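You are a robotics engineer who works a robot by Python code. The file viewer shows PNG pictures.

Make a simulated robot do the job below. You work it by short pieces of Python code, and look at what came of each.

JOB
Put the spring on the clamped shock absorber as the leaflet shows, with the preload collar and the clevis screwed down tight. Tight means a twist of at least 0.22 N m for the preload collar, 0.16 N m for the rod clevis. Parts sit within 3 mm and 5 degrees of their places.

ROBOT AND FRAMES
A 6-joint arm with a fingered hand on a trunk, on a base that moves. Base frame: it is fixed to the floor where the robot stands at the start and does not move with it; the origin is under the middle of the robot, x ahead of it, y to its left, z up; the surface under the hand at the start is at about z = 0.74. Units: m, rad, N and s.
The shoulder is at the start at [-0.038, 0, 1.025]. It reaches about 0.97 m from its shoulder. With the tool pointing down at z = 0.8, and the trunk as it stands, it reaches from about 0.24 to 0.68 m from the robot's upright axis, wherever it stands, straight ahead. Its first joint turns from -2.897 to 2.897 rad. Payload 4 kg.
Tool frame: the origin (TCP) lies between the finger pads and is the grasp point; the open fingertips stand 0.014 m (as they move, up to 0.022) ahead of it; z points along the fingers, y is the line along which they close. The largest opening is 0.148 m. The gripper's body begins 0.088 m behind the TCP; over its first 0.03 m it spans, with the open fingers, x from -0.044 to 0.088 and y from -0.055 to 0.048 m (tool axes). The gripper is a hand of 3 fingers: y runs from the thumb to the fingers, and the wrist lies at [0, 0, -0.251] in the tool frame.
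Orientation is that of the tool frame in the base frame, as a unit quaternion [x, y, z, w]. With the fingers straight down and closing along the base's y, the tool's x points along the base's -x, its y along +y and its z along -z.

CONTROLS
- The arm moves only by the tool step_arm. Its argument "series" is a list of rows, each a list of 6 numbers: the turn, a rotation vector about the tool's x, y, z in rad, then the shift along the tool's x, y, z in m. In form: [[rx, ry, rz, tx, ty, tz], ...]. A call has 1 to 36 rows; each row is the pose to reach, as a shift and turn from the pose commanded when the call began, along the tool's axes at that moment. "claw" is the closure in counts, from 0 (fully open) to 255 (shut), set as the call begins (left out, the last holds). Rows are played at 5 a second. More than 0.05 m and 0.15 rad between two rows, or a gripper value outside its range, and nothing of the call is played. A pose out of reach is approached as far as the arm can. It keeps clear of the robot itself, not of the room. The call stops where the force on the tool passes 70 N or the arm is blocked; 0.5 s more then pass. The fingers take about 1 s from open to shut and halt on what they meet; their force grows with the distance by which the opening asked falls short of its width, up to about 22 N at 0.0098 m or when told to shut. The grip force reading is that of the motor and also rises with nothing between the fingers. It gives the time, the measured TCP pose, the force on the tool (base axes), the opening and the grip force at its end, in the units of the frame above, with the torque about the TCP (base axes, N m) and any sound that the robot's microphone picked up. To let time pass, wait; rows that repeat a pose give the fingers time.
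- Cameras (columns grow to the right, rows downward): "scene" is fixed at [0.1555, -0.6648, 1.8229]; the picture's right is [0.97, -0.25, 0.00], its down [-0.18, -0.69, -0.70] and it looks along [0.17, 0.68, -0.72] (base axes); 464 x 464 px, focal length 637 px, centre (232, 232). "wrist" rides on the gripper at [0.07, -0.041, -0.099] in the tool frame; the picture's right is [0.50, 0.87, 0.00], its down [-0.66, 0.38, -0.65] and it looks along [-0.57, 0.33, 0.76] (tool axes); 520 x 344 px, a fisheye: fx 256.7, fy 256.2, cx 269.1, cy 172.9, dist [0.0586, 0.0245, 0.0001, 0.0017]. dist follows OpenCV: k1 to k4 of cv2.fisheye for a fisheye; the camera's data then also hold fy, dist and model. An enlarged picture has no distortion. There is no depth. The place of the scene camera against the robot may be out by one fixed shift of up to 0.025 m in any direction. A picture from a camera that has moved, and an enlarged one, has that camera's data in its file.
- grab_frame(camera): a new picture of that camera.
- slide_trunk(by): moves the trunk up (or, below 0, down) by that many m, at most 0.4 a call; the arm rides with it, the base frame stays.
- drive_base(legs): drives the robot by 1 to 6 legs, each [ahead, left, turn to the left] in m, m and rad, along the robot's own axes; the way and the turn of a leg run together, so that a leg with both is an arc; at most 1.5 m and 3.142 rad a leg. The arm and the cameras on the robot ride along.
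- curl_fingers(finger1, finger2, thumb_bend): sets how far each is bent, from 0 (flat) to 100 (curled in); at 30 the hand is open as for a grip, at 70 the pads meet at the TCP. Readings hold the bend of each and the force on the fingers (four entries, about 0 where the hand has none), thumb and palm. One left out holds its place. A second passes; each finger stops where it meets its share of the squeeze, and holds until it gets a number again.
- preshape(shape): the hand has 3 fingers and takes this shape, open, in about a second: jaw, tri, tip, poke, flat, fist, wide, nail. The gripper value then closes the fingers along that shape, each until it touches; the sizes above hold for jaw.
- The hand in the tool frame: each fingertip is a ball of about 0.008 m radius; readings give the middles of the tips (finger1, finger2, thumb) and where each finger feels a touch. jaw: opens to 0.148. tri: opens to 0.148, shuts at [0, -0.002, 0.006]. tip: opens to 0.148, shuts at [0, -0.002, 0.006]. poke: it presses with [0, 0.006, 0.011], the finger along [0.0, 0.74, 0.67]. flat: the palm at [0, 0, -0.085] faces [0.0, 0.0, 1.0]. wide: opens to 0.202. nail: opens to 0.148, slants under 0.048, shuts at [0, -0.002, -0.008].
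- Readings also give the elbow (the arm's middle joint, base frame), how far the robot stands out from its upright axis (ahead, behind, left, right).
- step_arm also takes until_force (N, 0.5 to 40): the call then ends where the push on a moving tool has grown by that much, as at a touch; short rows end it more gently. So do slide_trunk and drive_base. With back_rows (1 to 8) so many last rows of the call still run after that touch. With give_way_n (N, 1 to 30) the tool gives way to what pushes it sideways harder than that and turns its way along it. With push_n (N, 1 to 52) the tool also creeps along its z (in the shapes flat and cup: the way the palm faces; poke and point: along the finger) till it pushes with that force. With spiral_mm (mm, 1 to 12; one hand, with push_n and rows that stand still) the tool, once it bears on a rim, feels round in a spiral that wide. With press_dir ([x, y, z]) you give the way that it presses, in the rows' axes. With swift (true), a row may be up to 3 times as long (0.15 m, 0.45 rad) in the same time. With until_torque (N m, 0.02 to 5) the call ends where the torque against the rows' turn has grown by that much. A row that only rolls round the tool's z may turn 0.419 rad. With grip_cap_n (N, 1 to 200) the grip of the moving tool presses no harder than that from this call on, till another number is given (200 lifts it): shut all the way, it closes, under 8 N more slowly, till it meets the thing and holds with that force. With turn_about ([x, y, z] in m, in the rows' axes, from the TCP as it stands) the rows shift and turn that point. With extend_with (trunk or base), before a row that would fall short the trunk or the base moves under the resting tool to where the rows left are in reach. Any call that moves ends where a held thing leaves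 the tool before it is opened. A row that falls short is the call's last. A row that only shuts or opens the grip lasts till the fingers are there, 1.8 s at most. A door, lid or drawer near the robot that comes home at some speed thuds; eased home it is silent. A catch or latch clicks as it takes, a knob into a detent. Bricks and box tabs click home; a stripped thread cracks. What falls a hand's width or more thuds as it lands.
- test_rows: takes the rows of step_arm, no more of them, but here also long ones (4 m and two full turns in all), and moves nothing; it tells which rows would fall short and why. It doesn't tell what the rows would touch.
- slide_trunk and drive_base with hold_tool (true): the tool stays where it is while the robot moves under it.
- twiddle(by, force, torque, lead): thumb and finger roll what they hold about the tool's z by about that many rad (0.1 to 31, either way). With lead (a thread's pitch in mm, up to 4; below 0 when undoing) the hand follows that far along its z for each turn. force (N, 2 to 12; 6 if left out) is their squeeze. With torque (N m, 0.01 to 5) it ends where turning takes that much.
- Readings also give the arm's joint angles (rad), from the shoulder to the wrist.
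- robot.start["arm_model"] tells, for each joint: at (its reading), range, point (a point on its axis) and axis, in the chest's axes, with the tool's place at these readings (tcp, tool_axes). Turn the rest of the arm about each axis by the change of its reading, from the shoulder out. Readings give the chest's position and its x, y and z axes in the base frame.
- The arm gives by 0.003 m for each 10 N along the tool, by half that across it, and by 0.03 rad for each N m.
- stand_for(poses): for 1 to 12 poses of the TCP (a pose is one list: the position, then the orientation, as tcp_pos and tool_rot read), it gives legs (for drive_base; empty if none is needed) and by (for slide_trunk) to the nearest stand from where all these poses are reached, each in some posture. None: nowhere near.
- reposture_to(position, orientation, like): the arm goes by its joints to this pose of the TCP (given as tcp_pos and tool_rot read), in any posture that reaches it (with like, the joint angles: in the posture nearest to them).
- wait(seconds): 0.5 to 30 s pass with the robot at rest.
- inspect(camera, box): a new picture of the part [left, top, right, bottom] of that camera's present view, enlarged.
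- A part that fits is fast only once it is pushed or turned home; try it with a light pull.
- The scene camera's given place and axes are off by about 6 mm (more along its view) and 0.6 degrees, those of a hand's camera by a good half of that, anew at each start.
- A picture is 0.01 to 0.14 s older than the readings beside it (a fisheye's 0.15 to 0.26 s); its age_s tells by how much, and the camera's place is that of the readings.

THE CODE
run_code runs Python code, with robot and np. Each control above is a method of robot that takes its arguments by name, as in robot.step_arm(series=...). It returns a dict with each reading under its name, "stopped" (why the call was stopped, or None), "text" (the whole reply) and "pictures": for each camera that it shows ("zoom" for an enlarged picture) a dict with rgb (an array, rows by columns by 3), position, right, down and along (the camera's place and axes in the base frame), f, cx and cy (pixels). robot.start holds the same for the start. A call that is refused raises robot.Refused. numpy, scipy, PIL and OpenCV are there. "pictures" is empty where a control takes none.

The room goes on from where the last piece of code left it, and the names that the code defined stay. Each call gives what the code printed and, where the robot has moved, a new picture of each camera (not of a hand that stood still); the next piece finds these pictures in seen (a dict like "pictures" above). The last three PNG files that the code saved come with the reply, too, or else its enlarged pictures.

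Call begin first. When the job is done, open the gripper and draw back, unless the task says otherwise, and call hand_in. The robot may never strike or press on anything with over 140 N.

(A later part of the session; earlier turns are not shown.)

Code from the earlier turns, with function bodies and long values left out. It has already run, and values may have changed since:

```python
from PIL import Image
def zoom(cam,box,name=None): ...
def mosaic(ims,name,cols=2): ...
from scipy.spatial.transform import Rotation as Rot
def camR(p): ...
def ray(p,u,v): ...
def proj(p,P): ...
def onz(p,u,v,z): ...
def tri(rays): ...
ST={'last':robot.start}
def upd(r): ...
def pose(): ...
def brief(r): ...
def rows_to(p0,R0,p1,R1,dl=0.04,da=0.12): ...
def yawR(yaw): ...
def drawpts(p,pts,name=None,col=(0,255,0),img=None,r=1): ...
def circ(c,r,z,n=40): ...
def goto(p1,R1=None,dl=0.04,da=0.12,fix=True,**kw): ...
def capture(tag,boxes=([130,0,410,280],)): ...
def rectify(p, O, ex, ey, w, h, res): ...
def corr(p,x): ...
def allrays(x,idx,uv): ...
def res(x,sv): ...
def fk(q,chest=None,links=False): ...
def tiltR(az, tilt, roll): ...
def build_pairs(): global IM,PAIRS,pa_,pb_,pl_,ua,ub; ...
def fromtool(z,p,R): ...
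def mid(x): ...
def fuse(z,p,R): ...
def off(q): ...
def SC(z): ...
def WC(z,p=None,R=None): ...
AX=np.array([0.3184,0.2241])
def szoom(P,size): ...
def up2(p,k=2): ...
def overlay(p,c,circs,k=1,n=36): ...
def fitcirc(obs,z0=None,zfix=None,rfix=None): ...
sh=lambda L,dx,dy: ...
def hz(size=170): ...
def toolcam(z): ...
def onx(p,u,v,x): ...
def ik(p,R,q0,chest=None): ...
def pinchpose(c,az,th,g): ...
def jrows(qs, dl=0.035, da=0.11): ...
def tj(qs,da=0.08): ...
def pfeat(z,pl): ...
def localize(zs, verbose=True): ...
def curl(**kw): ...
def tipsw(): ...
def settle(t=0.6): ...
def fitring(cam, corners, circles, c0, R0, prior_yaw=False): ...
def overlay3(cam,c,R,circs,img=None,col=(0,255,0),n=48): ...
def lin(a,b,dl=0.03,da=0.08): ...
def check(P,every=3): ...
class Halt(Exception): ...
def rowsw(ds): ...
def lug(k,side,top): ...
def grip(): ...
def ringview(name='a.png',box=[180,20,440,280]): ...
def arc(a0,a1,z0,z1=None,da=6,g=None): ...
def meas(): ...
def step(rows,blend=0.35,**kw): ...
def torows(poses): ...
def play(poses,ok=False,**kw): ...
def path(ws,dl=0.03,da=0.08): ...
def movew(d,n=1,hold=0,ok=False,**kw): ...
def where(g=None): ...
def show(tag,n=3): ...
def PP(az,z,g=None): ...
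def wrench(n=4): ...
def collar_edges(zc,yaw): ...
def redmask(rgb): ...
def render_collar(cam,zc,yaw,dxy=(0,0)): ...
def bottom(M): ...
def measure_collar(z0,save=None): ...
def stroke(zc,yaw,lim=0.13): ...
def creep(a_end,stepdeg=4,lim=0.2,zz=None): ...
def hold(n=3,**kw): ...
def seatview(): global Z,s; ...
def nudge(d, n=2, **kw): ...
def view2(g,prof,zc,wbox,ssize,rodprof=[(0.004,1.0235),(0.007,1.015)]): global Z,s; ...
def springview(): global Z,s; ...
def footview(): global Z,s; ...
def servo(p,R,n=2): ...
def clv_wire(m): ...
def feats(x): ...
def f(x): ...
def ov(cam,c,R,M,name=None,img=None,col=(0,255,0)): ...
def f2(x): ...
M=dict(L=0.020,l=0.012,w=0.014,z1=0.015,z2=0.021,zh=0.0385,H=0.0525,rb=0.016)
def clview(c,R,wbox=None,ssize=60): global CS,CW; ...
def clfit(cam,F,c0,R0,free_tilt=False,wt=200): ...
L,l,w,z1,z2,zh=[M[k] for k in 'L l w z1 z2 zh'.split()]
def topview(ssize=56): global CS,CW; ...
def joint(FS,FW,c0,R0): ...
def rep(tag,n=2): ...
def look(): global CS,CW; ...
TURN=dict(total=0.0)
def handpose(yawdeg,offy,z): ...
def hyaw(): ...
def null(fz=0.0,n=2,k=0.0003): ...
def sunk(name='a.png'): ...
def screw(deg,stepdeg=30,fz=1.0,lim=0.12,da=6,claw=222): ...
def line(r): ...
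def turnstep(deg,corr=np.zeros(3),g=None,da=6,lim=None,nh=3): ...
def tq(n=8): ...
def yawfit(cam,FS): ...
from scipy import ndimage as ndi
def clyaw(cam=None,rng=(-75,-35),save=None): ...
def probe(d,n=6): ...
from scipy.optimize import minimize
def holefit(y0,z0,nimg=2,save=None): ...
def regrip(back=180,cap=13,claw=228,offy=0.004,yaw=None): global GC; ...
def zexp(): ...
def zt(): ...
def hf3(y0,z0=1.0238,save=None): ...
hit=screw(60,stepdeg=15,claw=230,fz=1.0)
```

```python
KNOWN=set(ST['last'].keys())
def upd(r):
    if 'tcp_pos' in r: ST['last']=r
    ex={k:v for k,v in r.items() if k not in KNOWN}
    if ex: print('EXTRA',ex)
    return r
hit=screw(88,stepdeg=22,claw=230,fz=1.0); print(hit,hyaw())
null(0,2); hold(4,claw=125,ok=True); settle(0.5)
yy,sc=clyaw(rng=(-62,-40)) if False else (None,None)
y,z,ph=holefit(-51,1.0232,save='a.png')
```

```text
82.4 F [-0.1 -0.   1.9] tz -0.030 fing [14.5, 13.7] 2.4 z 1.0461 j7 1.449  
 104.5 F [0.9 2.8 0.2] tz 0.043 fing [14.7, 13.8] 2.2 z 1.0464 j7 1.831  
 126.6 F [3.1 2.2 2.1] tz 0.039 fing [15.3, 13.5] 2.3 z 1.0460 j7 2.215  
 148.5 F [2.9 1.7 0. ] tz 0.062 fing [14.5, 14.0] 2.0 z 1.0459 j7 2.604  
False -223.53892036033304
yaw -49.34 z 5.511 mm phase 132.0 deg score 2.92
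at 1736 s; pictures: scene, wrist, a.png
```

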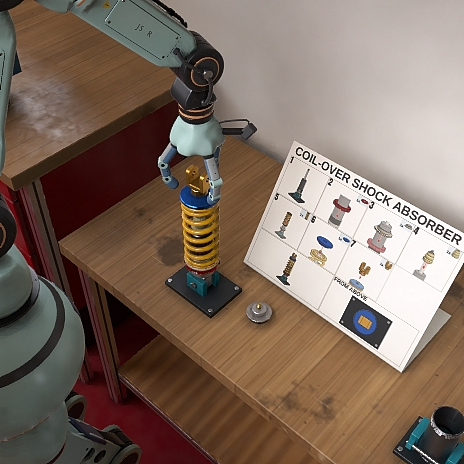

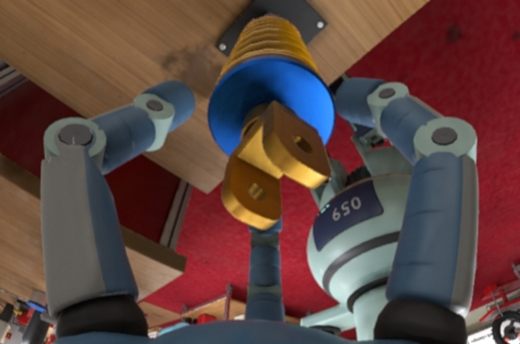

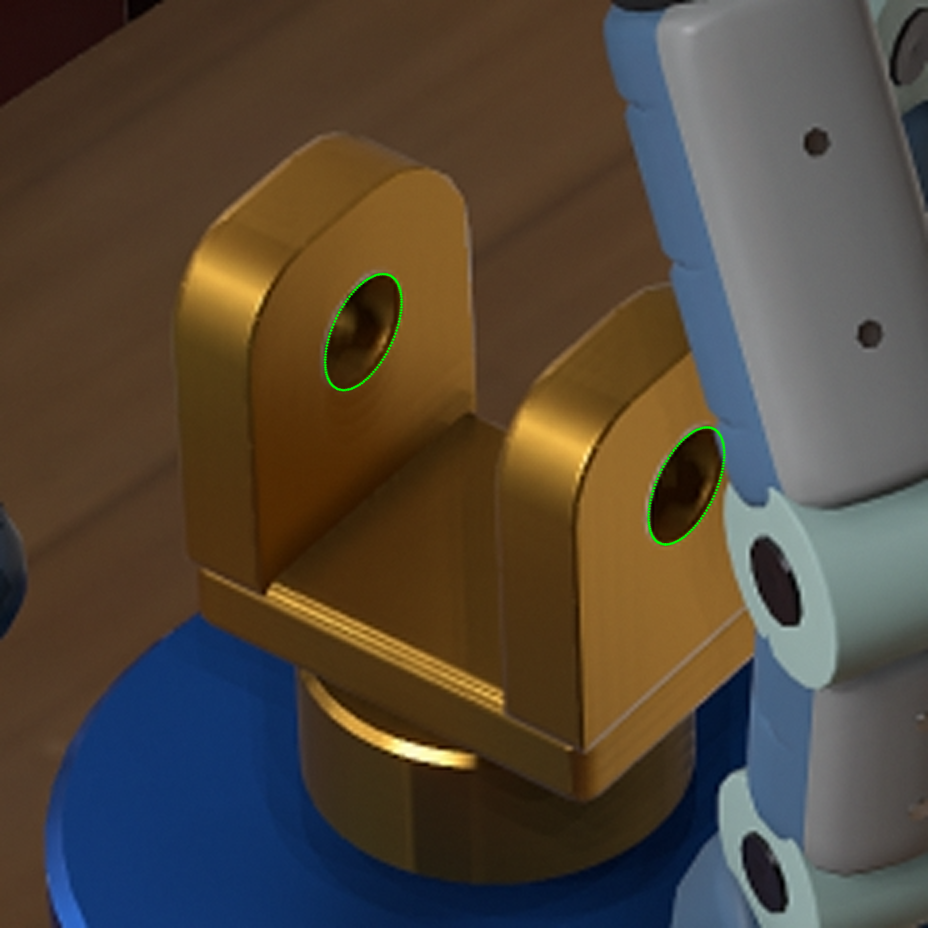

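```python
TURN['total']=146.3
regrip(-229.3-hyaw(),cap=14,claw=230); print(ST['last']['joint angles'])
hit=screw(-134,stepdeg=27,claw=230,fz=0.2)
print(hit,hyaw())
if not hit:
    for i in range(7):
        F=np.array(ST['last'].get('mean force',[0,0,0]))
        r=turnstep(-3,np.clip((F-[0,0,-0.6])*0.0002,-0.0005,0.0005),da=1); line(r); t=tq(2); y,z,ph,lat=hf3(hyaw()-2)
        if t<-0.11 or y>-78: break
```

```text
grip [12.3, 11.8, 0.0, 0.1, 2.9, 0.0] GC [-0.3  1.5 23.1] yaw -229.5
[0.339, 0.147, 0.0, 2.117, 0.045, 0.792, 2.7]
 119.4 F [-0.7 -0.2  0.2] tz -0.049 fing [11.5, 12.9] 3.0 z 1.0449 j7 2.229  
  92.5 F [-0.9 -1.1 -2. ] tz -0.060 fing [12.4, 13.5] 2.3 z 1.0456 j7 1.759  
  65.3 F [2.4 0.8 0.2] tz -0.023 fing [13.8, 12.1] 2.5 z 1.0455 j7 1.283  
  38.3 F [1.7 1.1 0. ] tz -0.062 fing [13.5, 13.4] 2.1 z 1.0454 j7 0.806  
  12.4 F [2.6 1.6 0. ] tz -0.033 fing [13.7, 12.6] 1.5 z 1.0459 j7 0.358  
False -95.59131347678186
   9.4 F [-0.2 -0.7 -0.2] tz -0.029 fing [13.5, 13.8] 2.0 z 1.0457 j7 0.307  
tz -0.045 +- 0.011 F [-0.1 -0.4 -0.3] fing [13.4, 13.8, 0.0, 0.0, 1.9, 0.0] hand yaw -92.6  [-0.03 -0.06]
   yaw -93.67 z 5.964 lat 0.074 mm phase -53.3 score 2.11
   6.5 F [-0.1 -0.3 -0.1] tz -0.070 fing [13.2, 13.5] 1.7 z 1.0458 j7 0.258  
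tz -0.045 +- 0.018 F [-0.7 -0.4 -0.1] fing [13.2, 13.5, 0.0, 0.1, 1.8, 0.1] hand yaw -89.8  [-0.07 -0.02]
   yaw -90.82 z 5.994 lat 0.038 mm phase -47.5 score 2.10
   3.3 F [ 2.3 -0.7 -0.1] tz -0.000 fing [13.5, 13.8] 0.9 z 1.0463 j7 0.213  
tz -0.051 +- 0.000 F [ 2.3 -0.7  0.2] fing [13.4, 13.8, 0.0, 0.0, 0.9, 0.0] hand yaw -86.5  [-0.05 -0.05]
   yaw -86.66 z 6.009 lat -0.039 mm phase -47.3 score 2.07
  -0.1 F [ 0.3 -1.  -0.3] tz -0.029 fing [13.4, 13.7] 1.2 z 1.0464 j7 0.159  
tz -0.004 +- 0.004 F [-0.  -0.7  0. ] fing [13.7, 13.9, 0.0, 0.1, 1.8, 0.1] hand yaw -83.2  [-0.01  0.  ]
   yaw -82.37 z 6.732 lat -0.315 mm phase 156.7 score 2.00
  -2.6 F [ 0.2  0.3 -0.9] tz -0.001 fing [13.7, 13.4] 1.3 z 1.0468 j7 0.096  
tz -0.015 +- 0.011 F [-0.   0.3 -1. ] fing [13.7, 13.5, 0.0, 0.0, 1.5, 0.0] hand yaw -80.7  [-0.   -0.03]
   yaw -80.19 z 6.652 lat -0.609 mm phase 131.4 score 2.02
  -5.6 F [-0.2  0.2 -1. ] tz -0.010 fing [13.6, 13.4] 1.5 z 1.0471 j7 0.045  
tz 0.020 +- 0.007 F [-0.7  0.2 -1.2] fing [13.7, 13.6, 0.0, 0.0, 1.9, 0.1] hand yaw -77.7  [0.03 0.01]
   yaw -77.38 z 7.120 lat 0.010 mm phase -96.8 score 2.01
at 1775 s; pictures: scene, wrist, 1773_zoom.png, 1777_zoom.png, 1781_zoom.png
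```

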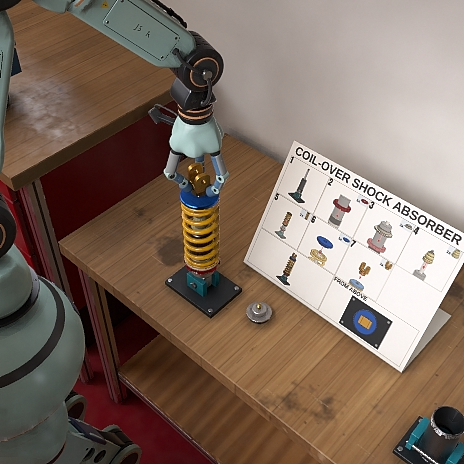

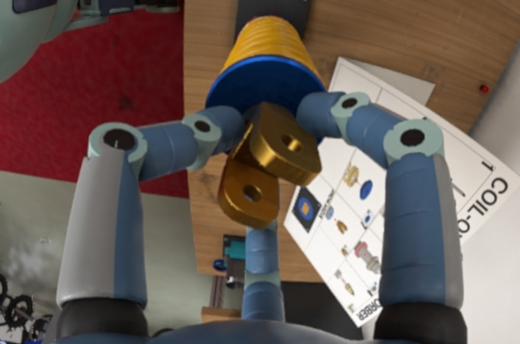

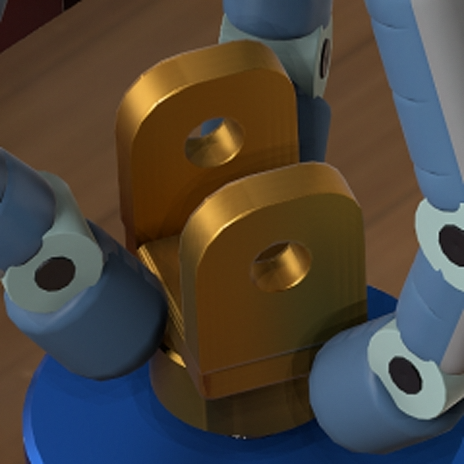

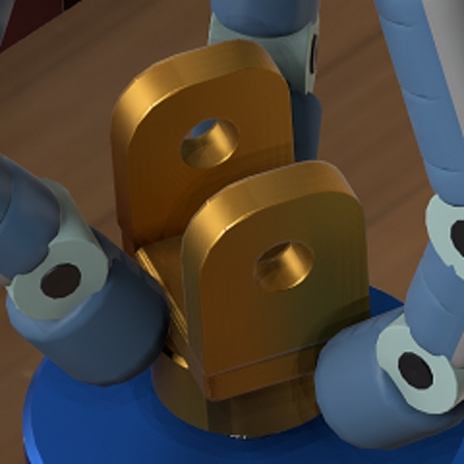

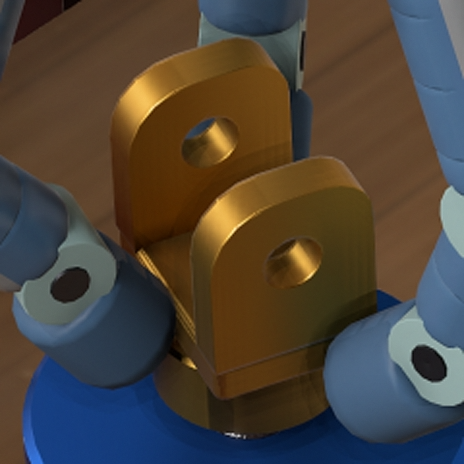

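```python
nudge([0,0,0.003],2); F,T,tz=rep('up',1); assert F[2]>-2.5
nudge([0,0,0.017],3); line(turnstep(-(-65.3-hyaw()),da=3)); settle(1.0)
nudge([0,0,-0.018],5); settle(0.5); rep('hover',1); print(hyaw())
p,Rt=pose()
CW=up2(WC(zoom('wrist',[165,30,365,230]))); CS=up2(szoom([*AX,1.03],56))
y,z,ph,lat=hf3(hyaw(),1.0268)
c=np.r_[AX+[0.0002,0],z];R=Rot.from_euler('z',np.radians(y))
a=ov(CW,c,R,M);b=ov(CS,c,R,M)
for cam,im,n in ((CW,a,'a.png'),(CS,b,'b.png')):
    overlay3(cam,np.r_[AX,0],Rot.identity(),[(0.035,1.016),(0.037,1.014)],img=im,col=(255,255,0),n=72);Image.fromarray(im).save(n)
```

```text
up F [-0.3 -0.  -1.3] T [-0.02  0.03  0.  ] tz -0.000 fing [13.6, 13.5] 1.4 bot [ 0.9  0.7 11.2] j7 0.049 
 -18.0 F [ 0.5 -0.2 -0.8] tz 0.040 fing [13.7, 13.7] 1.2 z 1.0654 j7 -0.169  
hover F [-0.1  0.3 -0.9] T [-0.02  0.02 -0.01] tz -0.010 fing [13.7, 13.7] 1.0 bot [1.7 0.3 8.8] j7 -0.171 
-65.25001100947465
   yaw -65.59 z 8.255 lat 1.107 mm phase -141.5 score 2.28
at 1784 s; pictures: scene, wrist, a.png, b.png
```

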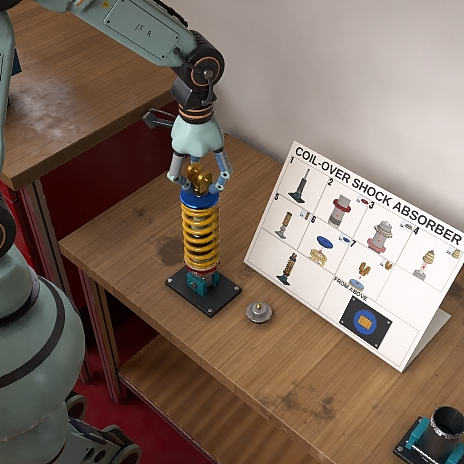

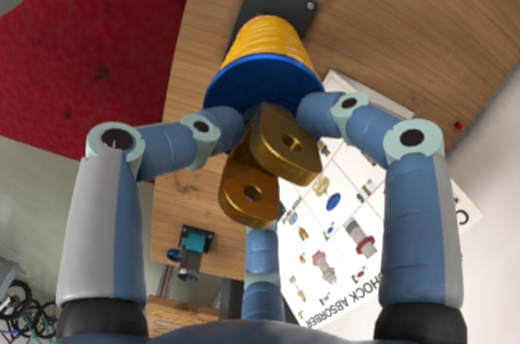

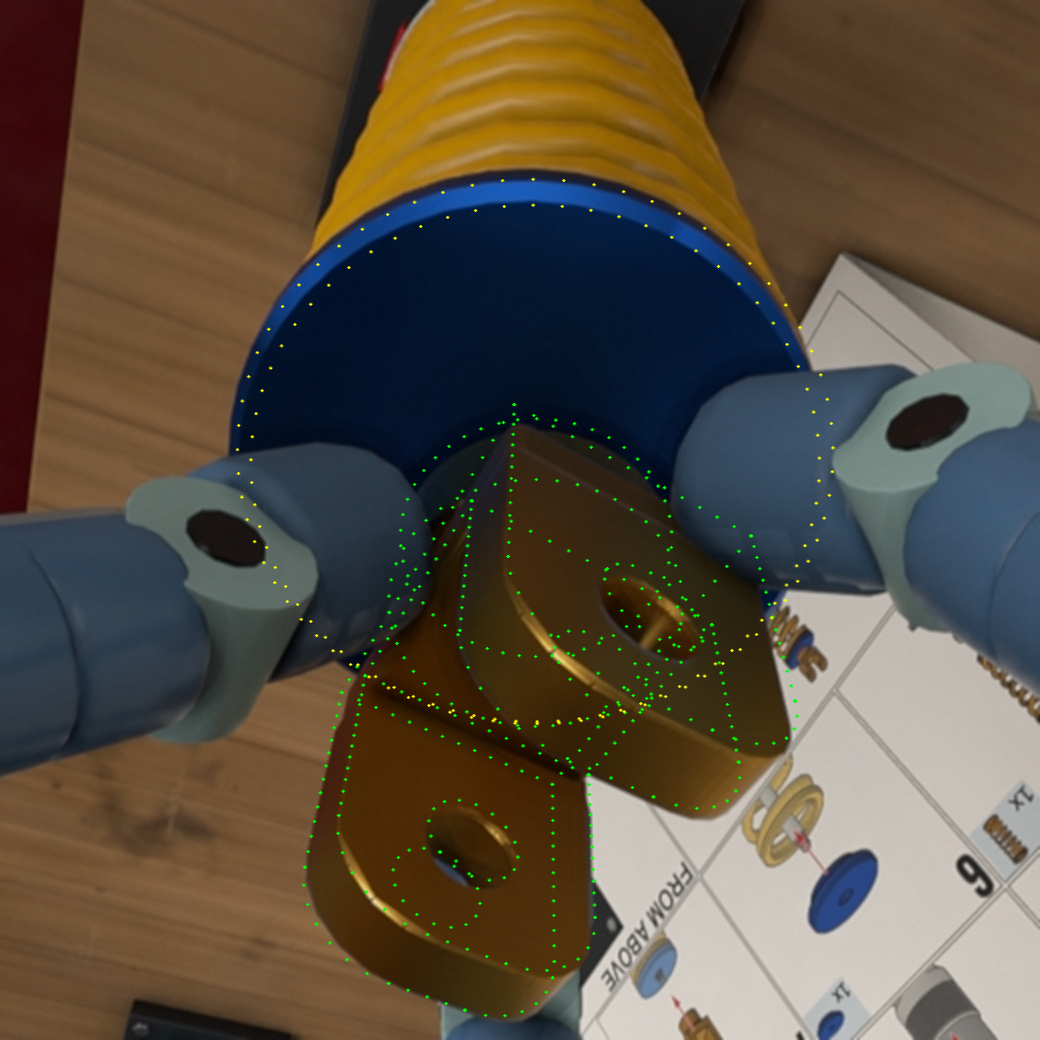

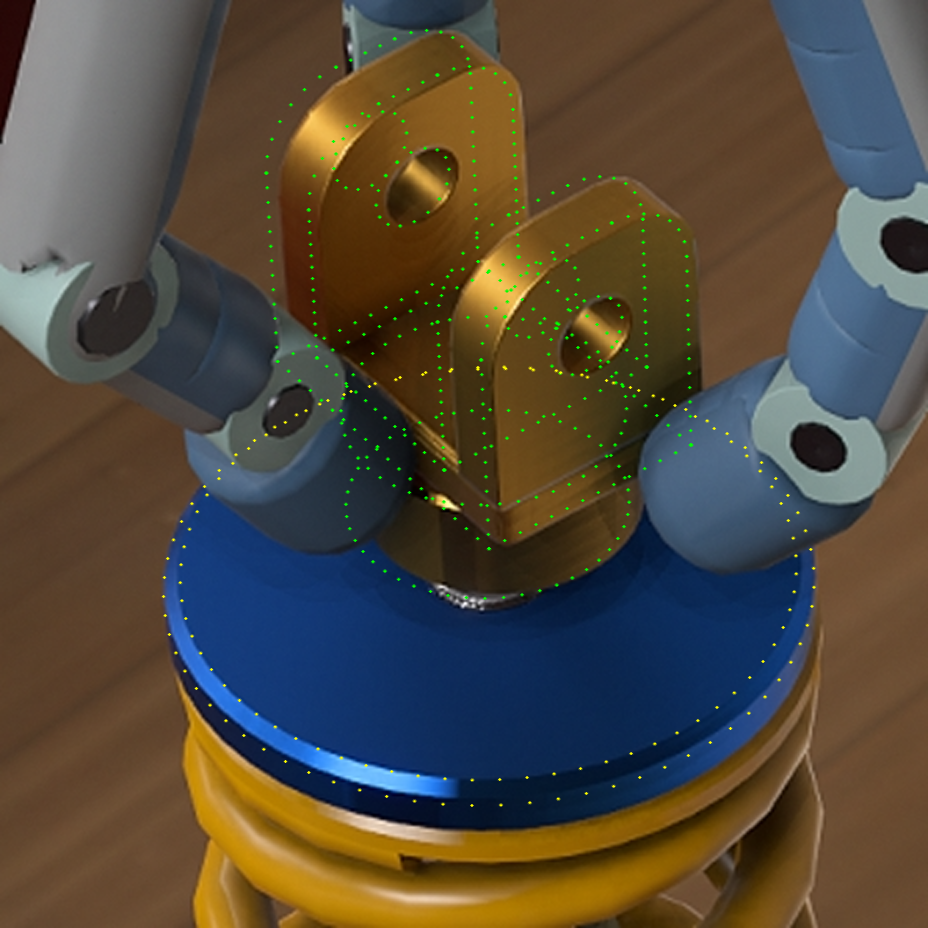

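```python
nudge([-0.0011,0.00075,-0.0005],2); rep('start',1); hf3(hyaw(),1.0258)
for i in range(8):
    nudge([0,0,-0.0005],1); F,T,tz=rep('%d'%i,1)
    if F[2]>1.2: break
hf3(hyaw())
for d in ([0.0008,0,0],[-0.0016,0,0],[0.0008,0,0]):
    nudge(d,2); rep(str(d),1); hf3(hyaw())
```

```text
start F [ 0.2 -0.2 -0.8] T [-0.03  0.    0.02] tz 0.020 fing [13.6, 13.7] 0.9 bot [-0.3  0.4  7.9] j7 -0.171 
   yaw -65.70 z 7.673 lat -0.056 mm phase 50.9 score 2.32
0 F [-0.5 -0.2 -1.1] T [0.02 0.   0.02] tz 0.020 fing [13.6, 13.7] 1.4 bot [-0.3  0.5  7.9] j7 -0.171 
1 F [-0.2 -0.7 -0.6] T [-0.04  0.01  0.04] tz 0.041 fing [13.9, 13.7] 1.4 bot [-0.1  0.3  7.9] j7 -0.171 
2 F [ 0.2  0.2 -0.8] T [ 0.04 -0.02  0.01] tz 0.010 fing [13.9, 13.8] 1.1 bot [-0.1  0.3  7.9] j7 -0.171 
3 F [-0.4  0.6 -0.9] T [0.   0.01 0.01] tz 0.009 fing [14.0, 13.6] 1.2 bot [ 0.4 -0.   7.5] j7 -0.173 
4 F [-0.6  0.6 -0.6] T [-0.03 -0.02  0.  ] tz -0.000 fing [13.6, 12.8] 1.1 bot [0.8 0.6 6.3] j7 -0.171 
5 F [-0.8  0.3  0.3] T [ 0.   -0.01  0.02] tz 0.019 fing [14.1, 13.6] 1.3 bot [0.8 0.5 5.7] j7 -0.171 
6 F [ 0.  -0.1  0.9] T [ 0.    0.   -0.01] tz -0.010 fing [13.8, 13.4] 1.4 bot [0.8 0.5 5.8] j7 -0.171 
7 F [ 1.9 -0.1  2.6] T [-0.02  0.01  0.  ] tz 0.002 fing [13.9, 14.6] 1.2 bot [0.7 0.3 5.5] j7 -0.169 
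   yaw -65.32 z 6.024 lat -0.056 mm phase -64.2 score 2.31
[0.0008, 0, 0] F [-0.8 -1.   3.3] T [-0.03 -0.05  0.01] tz 0.009 fing [13.8, 14.3] 1.6 bot [1.3 0.7 5.2] j7 -0.168 
   yaw -65.30 z 6.027 lat -0.047 mm phase -63.6 score 2.31
[-0.0016, 0, 0] F [ 2.3 -0.5  3.4] T [-0.01 -0.05 -0.03] tz -0.029 fing [13.6, 15.1] 0.8 bot [0.9 0.5 5.3] j7 -0.168 
   yaw -65.32 z 6.026 lat -0.056 mm phase -63.9 score 2.30
[0.0008, 0, 0] F [ 1.9 -0.9  3.2] T [-0.05 -0.07  0.  ] tz 0.001 fing [13.6, 15.2] 0.8 bot [1.1 0.6 5.3] j7 -0.168 
   yaw -65.32 z 6.028 lat -0.055 mm phase -63.3 score 2.30
at 1802 s; pictures: scene, wrist, 1817_zoom.png, 1820_zoom.png, 1823_zoom.png
```

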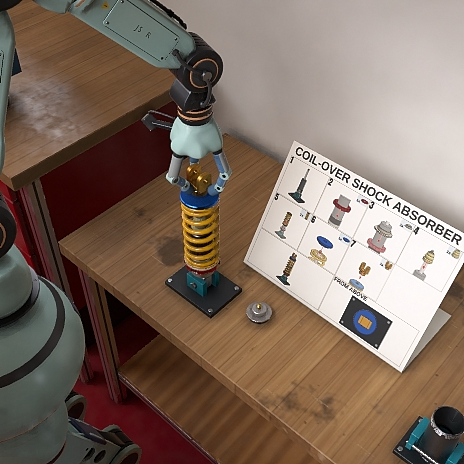

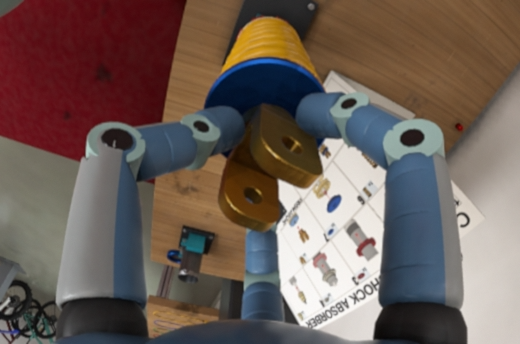

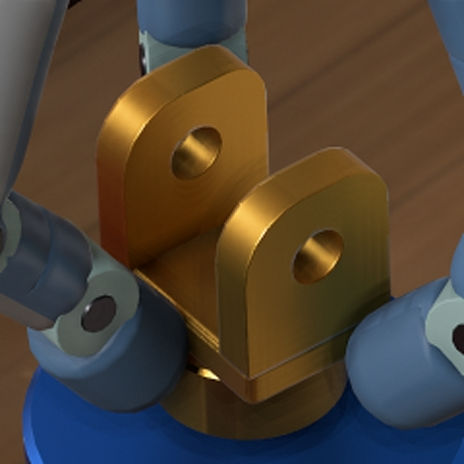

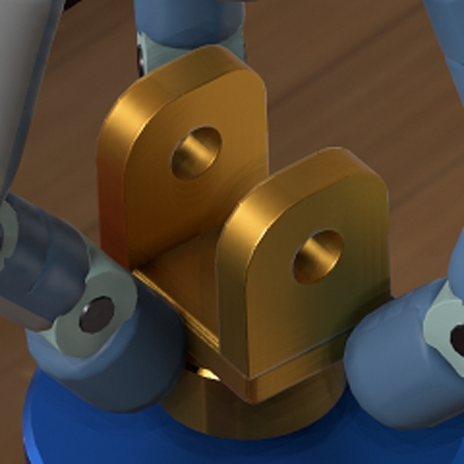

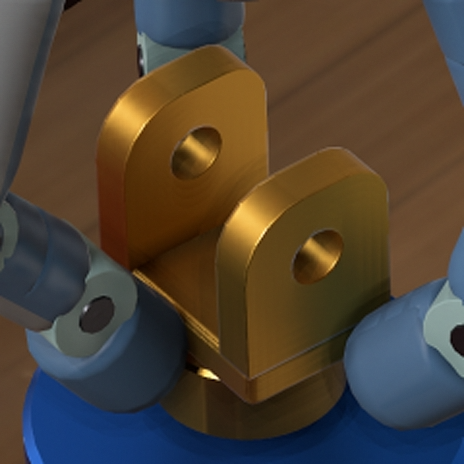

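```python
TURN['total']=0.0
def zt(): return 1.0428-0.00125*(TURN['total']-1329)/360
hit=screw(22,stepdeg=11,claw=230,fz=1.5); settle(0.5); hf3(hyaw()+1)
if not hit: hit=screw(140,stepdeg=28,claw=230,fz=1.2)
print(hit,hyaw())
if not hit:
    nudge([0,0,0.0025],2); F,T,tz=rep('pull',2)
    if F[2]>-2.5: nudge([0,0,0.0015],2); F,T,tz=rep('pull',2); nudge([0,0,-0.0015],2)
    nudge([0,0,-0.0018],2); rep('back',1)
print(sunk())
```

```text
10.8 F [1.5 0.1 3. ] tz 0.039 fing [14.3, 14.4] 1.0 z 1.0453 j7 0.019  
  21.5 F [0.5 0.3 1.3] tz 0.019 fing [13.8, 13.5] 0.8 z 1.0458 j7 0.209  
   yaw -86.50 z 5.946 lat -0.007 mm phase -65.8 score 2.05
  49.7 F [ 0.3 -0.  -0. ] tz 0.029 fing [13.7, 13.6] 0.8 z 1.0445 j7 0.707  
  77.7 F [-0.5 -2.1 -0.3] tz 0.012 fing [13.1, 14.5] 0.8 z 1.0443 j7 1.199  
 105.9 F [-0.1  0.2  1. ] tz 0.020 fing [14.3, 14.5] 1.2 z 1.0450 j7 1.695  
 133.5 F [ 0.5 -0.4  0.7] tz 0.029 fing [14.6, 14.5] 1.5 z 1.0438 j7 2.175  
 161.9 F [ 0.1 -0.1  0.1] tz 0.020 fing [13.9, 14.1] 1.3 z 1.0444 j7 2.674  
False -227.1348195345008
pull F [-1.7 -1.  -3. ] T [-0.02  0.    0.04] tz 0.038 fing [13.5, 13.8] 0.6 bot [1.2 0.4 5.5] j7 2.674 
back F [-1.6 -0.8 -0.9] T [ 0.02  0.   -0.01] tz -0.012 fing [11.0, 11.7] 3.4 bot [-0.2 -0.5  5.4] j7 2.674 
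[np.int64(613), np.int64(615), np.int64(616), np.int64(613)]
at 1820 s; pictures: scene, wrist, a.png
```

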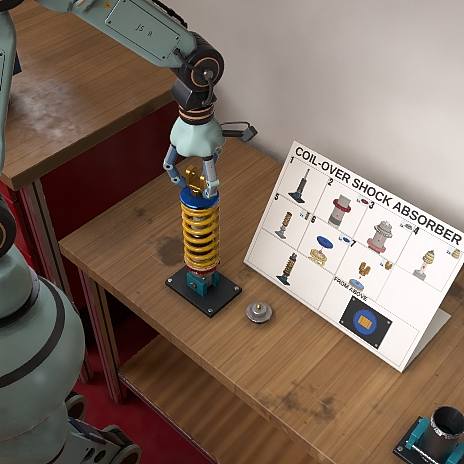

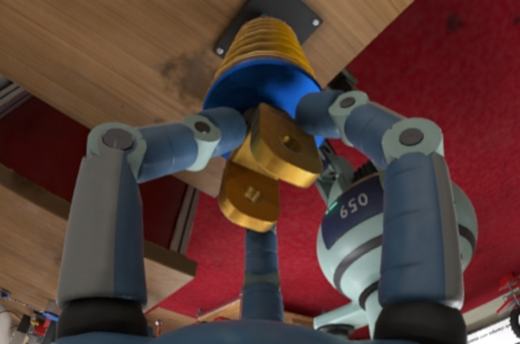

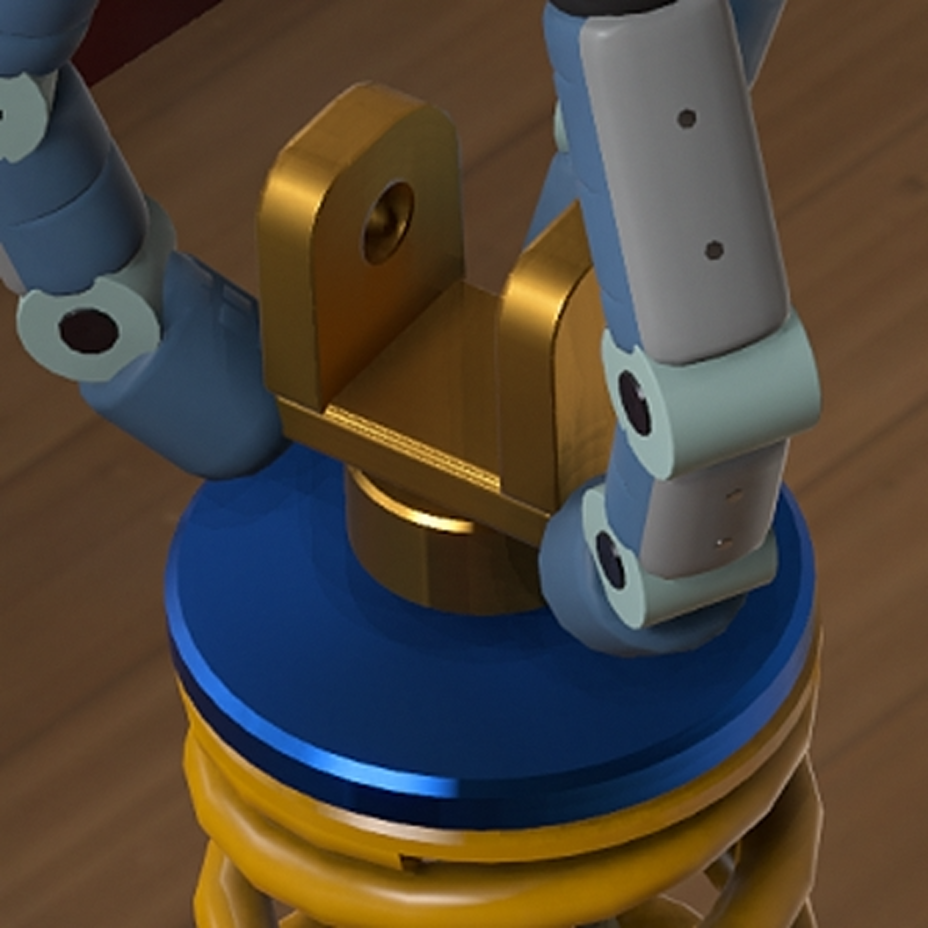

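```python
def zt(): return 1.0436-0.00125*(TURN['total']-1329)/360
regrip(180); hit=screw(98,stepdeg=33,claw=228,fz=0.7)
for k in range(4):
    if hit: break
    regrip(180); hit=screw(180,stepdeg=45,claw=228,fz=0.7)
print(hit,TURN,hyaw(),sunk())
```

```text
grip [10.5, 10.6, 0.0, 0.0, 3.2, 0.0] GC [ 0.2  0.  23.1] yaw -47.1
 194.6 F [-0.7 -0.  -1.6] tz 0.050 fing [11.1, 10.5] 3.0 z 1.0469 j7 0.094  
 227.9 F [-1.7  0.9  0. ] tz 0.039 fing [11.0, 10.8] 3.5 z 1.0471 j7 0.672  
 260.2 F [-0.   3.1 -0.1] tz 0.038 fing [12.2, 10.5] 3.4 z 1.0472 j7 1.229  
grip [10.5, 10.4, 0.1, 0.0, 3.1, 0.0] GC [ 0.4  2.4 23.1] yaw 34.8
 305.6 F [ 2.6  2.2 -0.4] tz 0.034 fing [11.0, 12.5] 2.3 z 1.0454 j7 -1.131  
 350.5 F [ 2.  -0.7  0.4] tz 0.051 fing [10.9, 12.3] 2.2 z 1.0452 j7 -0.339  
 395.0 F [0.4 0.6 0.1] tz 0.048 fing [12.0, 11.8] 2.4 z 1.0442 j7 0.443  
 440.3 F [ 0.2 -2.4  0.1] tz 0.043 fing [11.4, 12.4] 1.3 z 1.0445 j7 1.243  
grip [11.1, 10.1, 0.1, 0.0, 2.4, 0.0] GC [-0.7  1.3 23.1] yaw 34.3
 484.7 F [-2.2  0.8 -0. ] tz 0.028 fing [12.2, 10.4] 2.6 z 1.0461 j7 -1.134  
 529.8 F [-2.1  1.3  0.1] tz 0.048 fing [12.4, 10.8] 2.9 z 1.0464 j7 -0.337  
 575.0 F [ 2.2 -1.8  0.2] tz 0.090 fing [11.8, 12.4] 1.7 z 1.0461 j7 0.471  
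 620.2 F [0.2 0.6 2.5] tz 0.029 fing [12.3, 12.1] 2.5 z 1.0451 j7 1.264  
grip [10.2, 10.6, 0.0, 0.1, 2.8, 0.0] GC [ 0.3  0.9 23.1] yaw 34.4
 665.1 F [-1.8  1.6 -0.2] tz 0.026 fing [12.3, 10.0] 2.8 z 1.0446 j7 -1.127  
 710.1 F [-2.1  3.8 -0. ] tz 0.032 fing [13.4, 9.7] 2.2 z 1.0445 j7 -0.353  
 755.3 F [0.  1.2 0.2] tz 0.036 fing [12.4, 10.8] 1.9 z 1.0446 j7 0.445  
 800.0 F [0.6 2.4 0.2] tz 0.036 fing [12.9, 10.8] 2.7 z 1.0440 j7 1.223  
grip [10.3, 10.8, 0.0, 0.0, 2.8, 0.0] GC [-0.7  1.4 23.1] yaw 34.4
 844.6 F [-0.3  0.   0.1] tz 0.040 fing [11.5, 11.2] 2.6 z 1.0436 j7 -1.127  
 889.7 F [-0.   0.1  0.2] tz 0.020 fing [11.8, 11.5] 2.5 z 1.0442 j7 -0.337  
 934.8 F [-0.2  0.5  0. ] tz 0.010 fing [11.8, 11.6] 2.3 z 1.0436 j7 0.452  
 979.5 F [0.2 0.2 0.3] tz 0.049 fing [12.5, 12.1] 2.1 z 1.0434 j7 1.232  
False {'total': np.float64(979.5000934455117)} -145.08701488622336 [np.int64(590), np.int64(590), np.int64(634), np.int64(632)]
at 1956 s; pictures: scene, wrist, a.png
```

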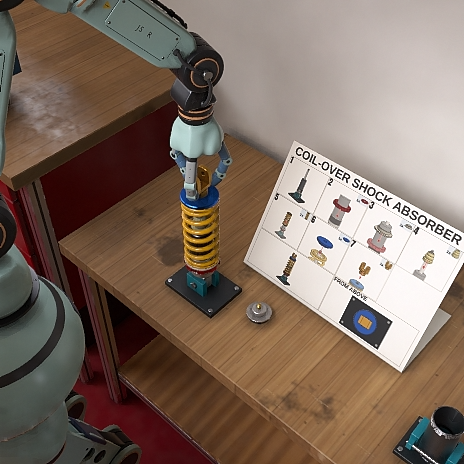

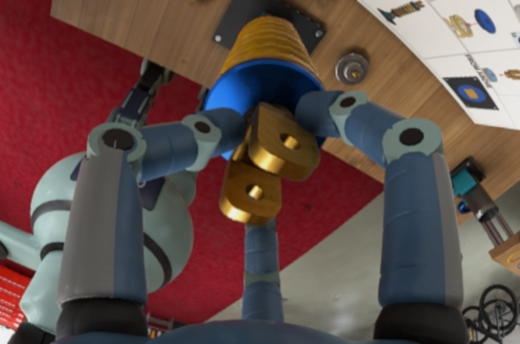

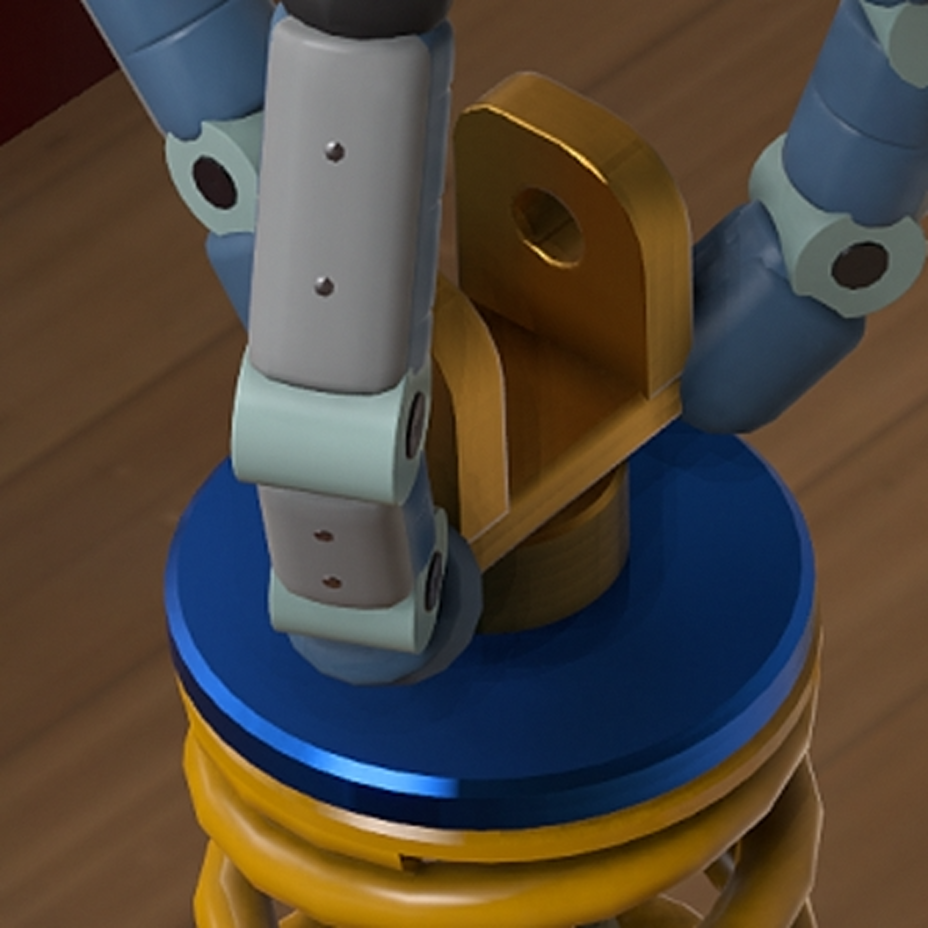

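```python
for k in range(4):
    if hit: break
    regrip(180); hit=screw(180,stepdeg=45,claw=228,fz=0.7)
if not hit:
    regrip(181,cap=15,claw=232); hit=screw(hyaw()+36,stepdeg=25,claw=232,fz=0.5,da=4)
print(hit,TURN,hyaw(),sunk()); print(clyaw(rng=(-50,-20)))
```

```text
grip [10.7, 10.6, 0.1, 0.1, 2.6, 0.0] GC [-0.5  0.7 23.1] yaw 34.7
1024.3 F [-1.2 -0.5  0.1] tz 0.010 fing [11.1, 10.0] 2.8 z 1.0444 j7 -1.126  
1069.3 F [-3.   1.4 -0.2] tz 0.077 fing [12.2, 10.1] 2.9 z 1.0434 j7 -0.347  
1114.7 F [ 0.1  2.  -0.3] tz 0.008 fing [9.7, 9.2] 2.2 z 1.0439 j7 0.443  
1159.0 F [-0.3  0.  -0.2] tz 0.041 fing [11.2, 11.1] 2.4 z 1.0445 j7 1.211  
grip [10.4, 10.8, 0.0, 0.0, 3.5, 0.0] GC [-0.6  2.1 23.1] yaw 34.8
1203.4 F [-0.6  0.7 -0.1] tz 0.039 fing [11.6, 11.2] 3.0 z 1.0429 j7 -1.133  
1248.5 F [ 1.4 -0.8 -0.2] tz 0.073 fing [11.7, 12.1] 2.6 z 1.0430 j7 -0.347  
1293.8 F [ 1.3 -0.   0.2] tz 0.049 fing [12.0, 12.2] 2.2 z 1.0422 j7 0.457  
1338.7 F [ 2.8 -0.6  0. ] tz 0.025 fing [12.7, 11.3] 1.5 z 1.0425 j7 1.243  
grip [9.8, 10.8, 0.0, 0.0, 3.0, 0.0] GC [ 0.1  0.9 23.1] yaw 34.7
1383.2 F [-1.2 -0.1 -0.1] tz 0.049 fing [11.3, 10.7] 2.8 z 1.0421 j7 -1.131  
1428.4 F [-0.9 -1.1  0.3] tz 0.079 fing [10.2, 11.1] 3.0 z 1.0423 j7 -0.339  
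1473.2 F [-0.2 -0.6  0.1] tz 0.050 fing [11.4, 11.5] 2.4 z 1.0427 j7 0.442  
1518.6 F [-2.4  0.2 -0.1] tz 0.002 fing [10.8, 12.2] 2.2 z 1.0421 j7 1.227  
grip [10.7, 11.6, 0.0, 0.0, 3.0, 0.0] GC [-0.4  1.9 23.1] yaw 34.8
1563.5 F [ 2.  -0.8  0. ] tz 0.092 fing [10.7, 11.9] 2.8 z 1.0428 j7 -1.126  
1608.6 F [ 2.5 -1.  -0.3] tz 0.053 fing [11.2, 12.8] 2.2 z 1.0423 j7 -0.333  
1653.6 F [ 0.4 -0.2 -0.1] tz 0.050 fing [12.2, 12.1] 2.1 z 1.0416 j7 0.45  
1698.6 F [-0.3 -3.   2.3] tz 0.042 fing [11.0, 12.7] 1.6 z 1.0413 j7 1.23  
grip [12.0, 12.3, 0.0, 0.1, 4.9, 0.1] GC [-0.7  1.4 23.1] yaw 35.6
1723.4 F [-3.3 -0.4  0.2] tz 0.015 fing [14.5, 12.5] 4.2 z 1.0408 j7 -1.501  
1748.4 F [-0.9  0.4 -0.3] tz 0.028 fing [14.1, 13.7] 3.9 z 1.0414 j7 -1.068  
1770.2 F [-0.6 -0.4  0.6] tz 0.060 fing [14.1, 13.8] 3.8 z 1.0412 j7 -0.677  
False {'total': np.float64(1770.1574154733787)} -35.89075448893981 [np.int64(590), np.int64(651), np.int64(652), np.int64(650)]
(np.float64(-33.2), np.float64(9.9))
at 2104 s; pictures: scene, wrist, a.png
```

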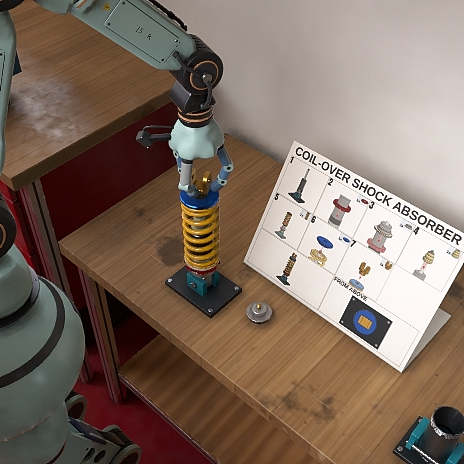

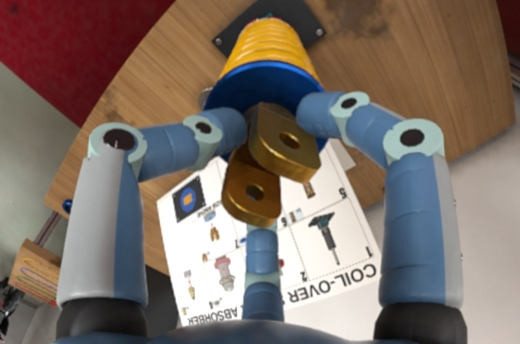

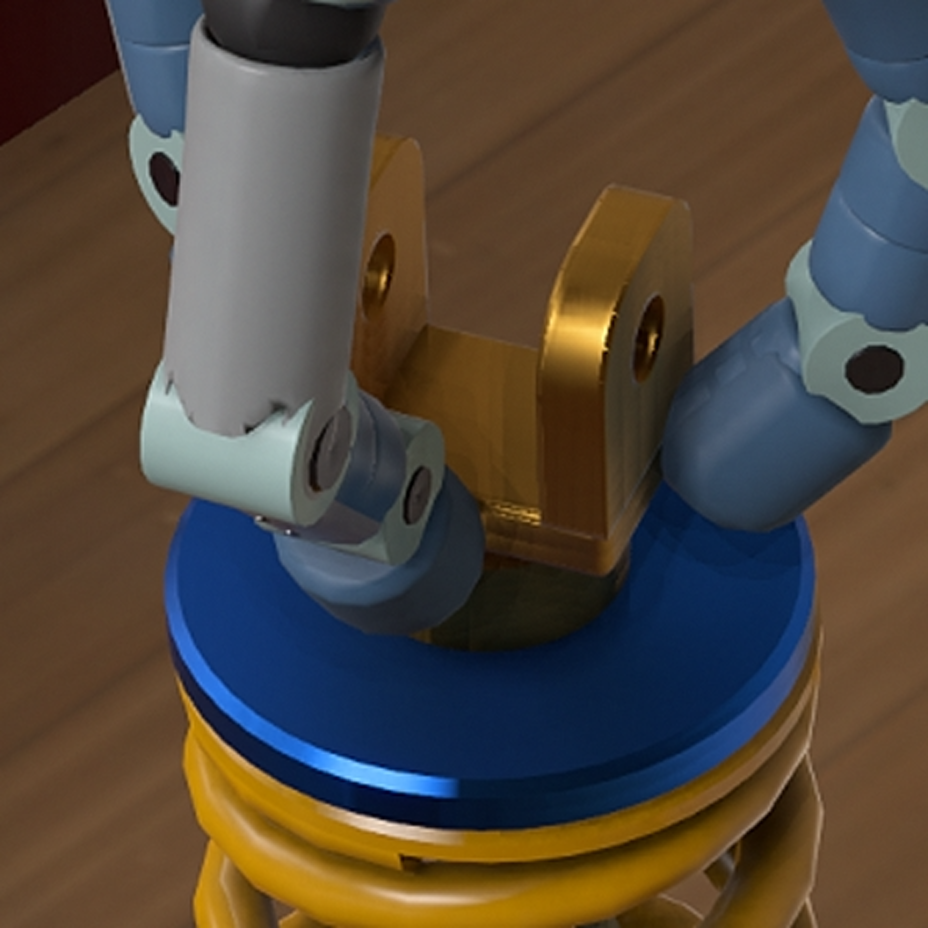

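```python
_cy=clyaw
def clyaw(cam=None,rng=(-70,-30),save=None): return _cy(cam,rng,save)
y,t=-33,0
for i in range(16):
    d=4 if y>-47 else (2 if y>-54 else 1.2)
    y,t=probe(d,4 if y>-50 else 8)
    if y<-55.6 or t>0.27: break
```

```text
d 4.0 hand -40.3 clevis -36.9 (10.6) tz 0.031 [ 1.4  1.2 -0.8] [14.1, 14.1] 2.4 
d 4.0 hand -43.9 clevis -39.9 (10.6) tz 0.081 [-0.3  1.7 -2.7] [14.7, 13.3] 2.1 
d 4.0 hand -47.8 clevis -43.7 (10.7) tz 0.133 [-0.5 -0.3 -0.1] [14.5, 13.8] 2.3 
d 4.0 hand -52.0 clevis -46.9 (10.5) tz 0.150 [-1.  -2.1  0.1] [14.7, 14.5] 3.2 
d 4.0 hand -55.5 clevis -49.9 (10.3) tz 0.169 [-0.8 -2.4 -0.1] [15.0, 14.9] 3.0 
d 2.0 hand -57.5 clevis -51.5 (10.1) tz 0.198 [-0.5 -0.2  0. ] [15.9, 14.5] 2.4 
d 2.0 hand -59.7 clevis -53.8 (9.9) tz 0.227 [-3.   0.7 -0.1] [16.8, 13.8] 3.4 
d 2.0 hand -61.7 clevis -55.0 (9.6) tz 0.235 [-0.6  0.7 -0. ] [16.0, 14.0] 2.8 
d 1.2 hand -62.8 clevis -55.8 (9.7) tz 0.236 [-0.1  0.6  0. ] [15.8, 14.1] 2.8
at 2144 s; pictures: scene, wrist, 2027_zoom.png, 2037_zoom.png, 2047_zoom.png
```

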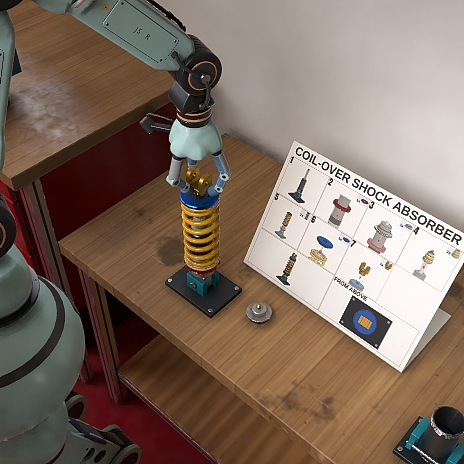

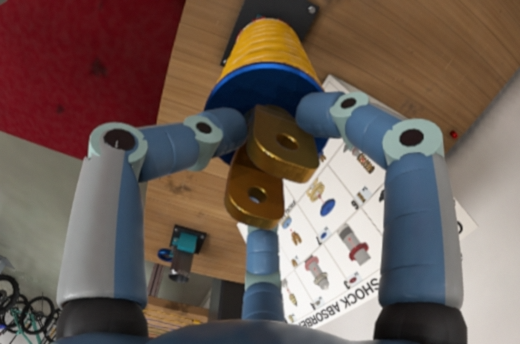

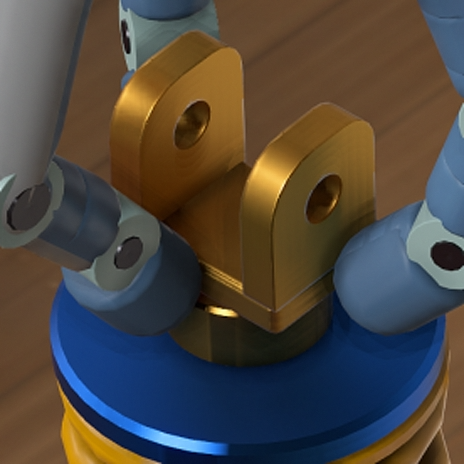

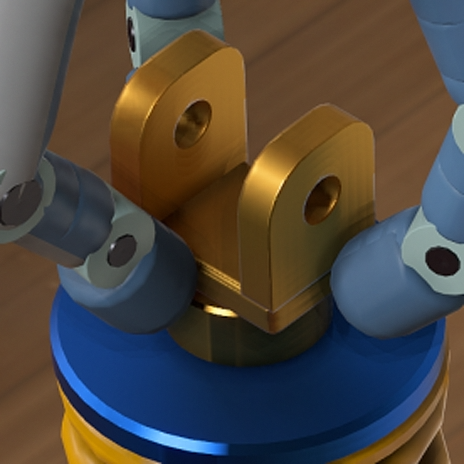

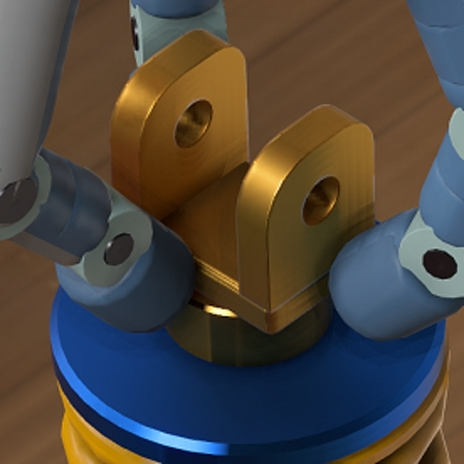

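```python
y,t=probe(1.2,10)
y,t=probe(-2.5,3)
if t>0.09: y,t=probe(-1.5,3)
hold(4,claw=100,ok=True); tq(6)
ST['cmd']=meas(); movew([0,0,0.11],8,hold=2); grip()
print(clyaw())
CS=up2(szoom([*AX,1.035],56)); Image.fromarray(CS['rgb']).save('a.png')
SA=up2(szoom([*AX,0.9],170)); Image.fromarray(SA['rgb']).save('b.png')
print(measure_collar(0.8334,'c.png'))
```

```text
d 1.2 hand -63.9 clevis -56.8 (9.3) tz 0.251 [-0.1  0.8 -0. ] [15.6, 13.9] 3.2 
d -2.5 hand -61.8 clevis -56.8 (9.4) tz 0.163 [-0.   0.1 -0. ] [14.4, 14.4] 3.2 
d -1.5 hand -60.7 clevis -56.8 (9.4) tz 0.035 [-0.3 -0.3 -0.1] [14.0, 15.1] 2.6 
tz -0.005 +- 0.008 F [-0.1 -0.1  0. ] fing [0.1, 0.1, 0.0, 0.0, 0.0, 0.1] hand yaw -60.8  [ 0.   -0.04  0.01  0.   -0.02  0.02]
2163.5 [0.3167, 0.2217, 1.1527] F [0.1, 0.0] [0.0, 0.0] [[0.046, 0.0263, 0.006], [-0.0464, 0.0274, 0.0065], [0.001, -0.0524, 0.0049]] None [-0.23, -0.07, 0.24]
(np.float64(-56.6), np.float64(10.4))
(np.float64(0.8334), np.float64(28.0), np.float64(2.596363636363636))
at 2164 s; pictures: scene, wrist, a.png, b.png, c.png
```

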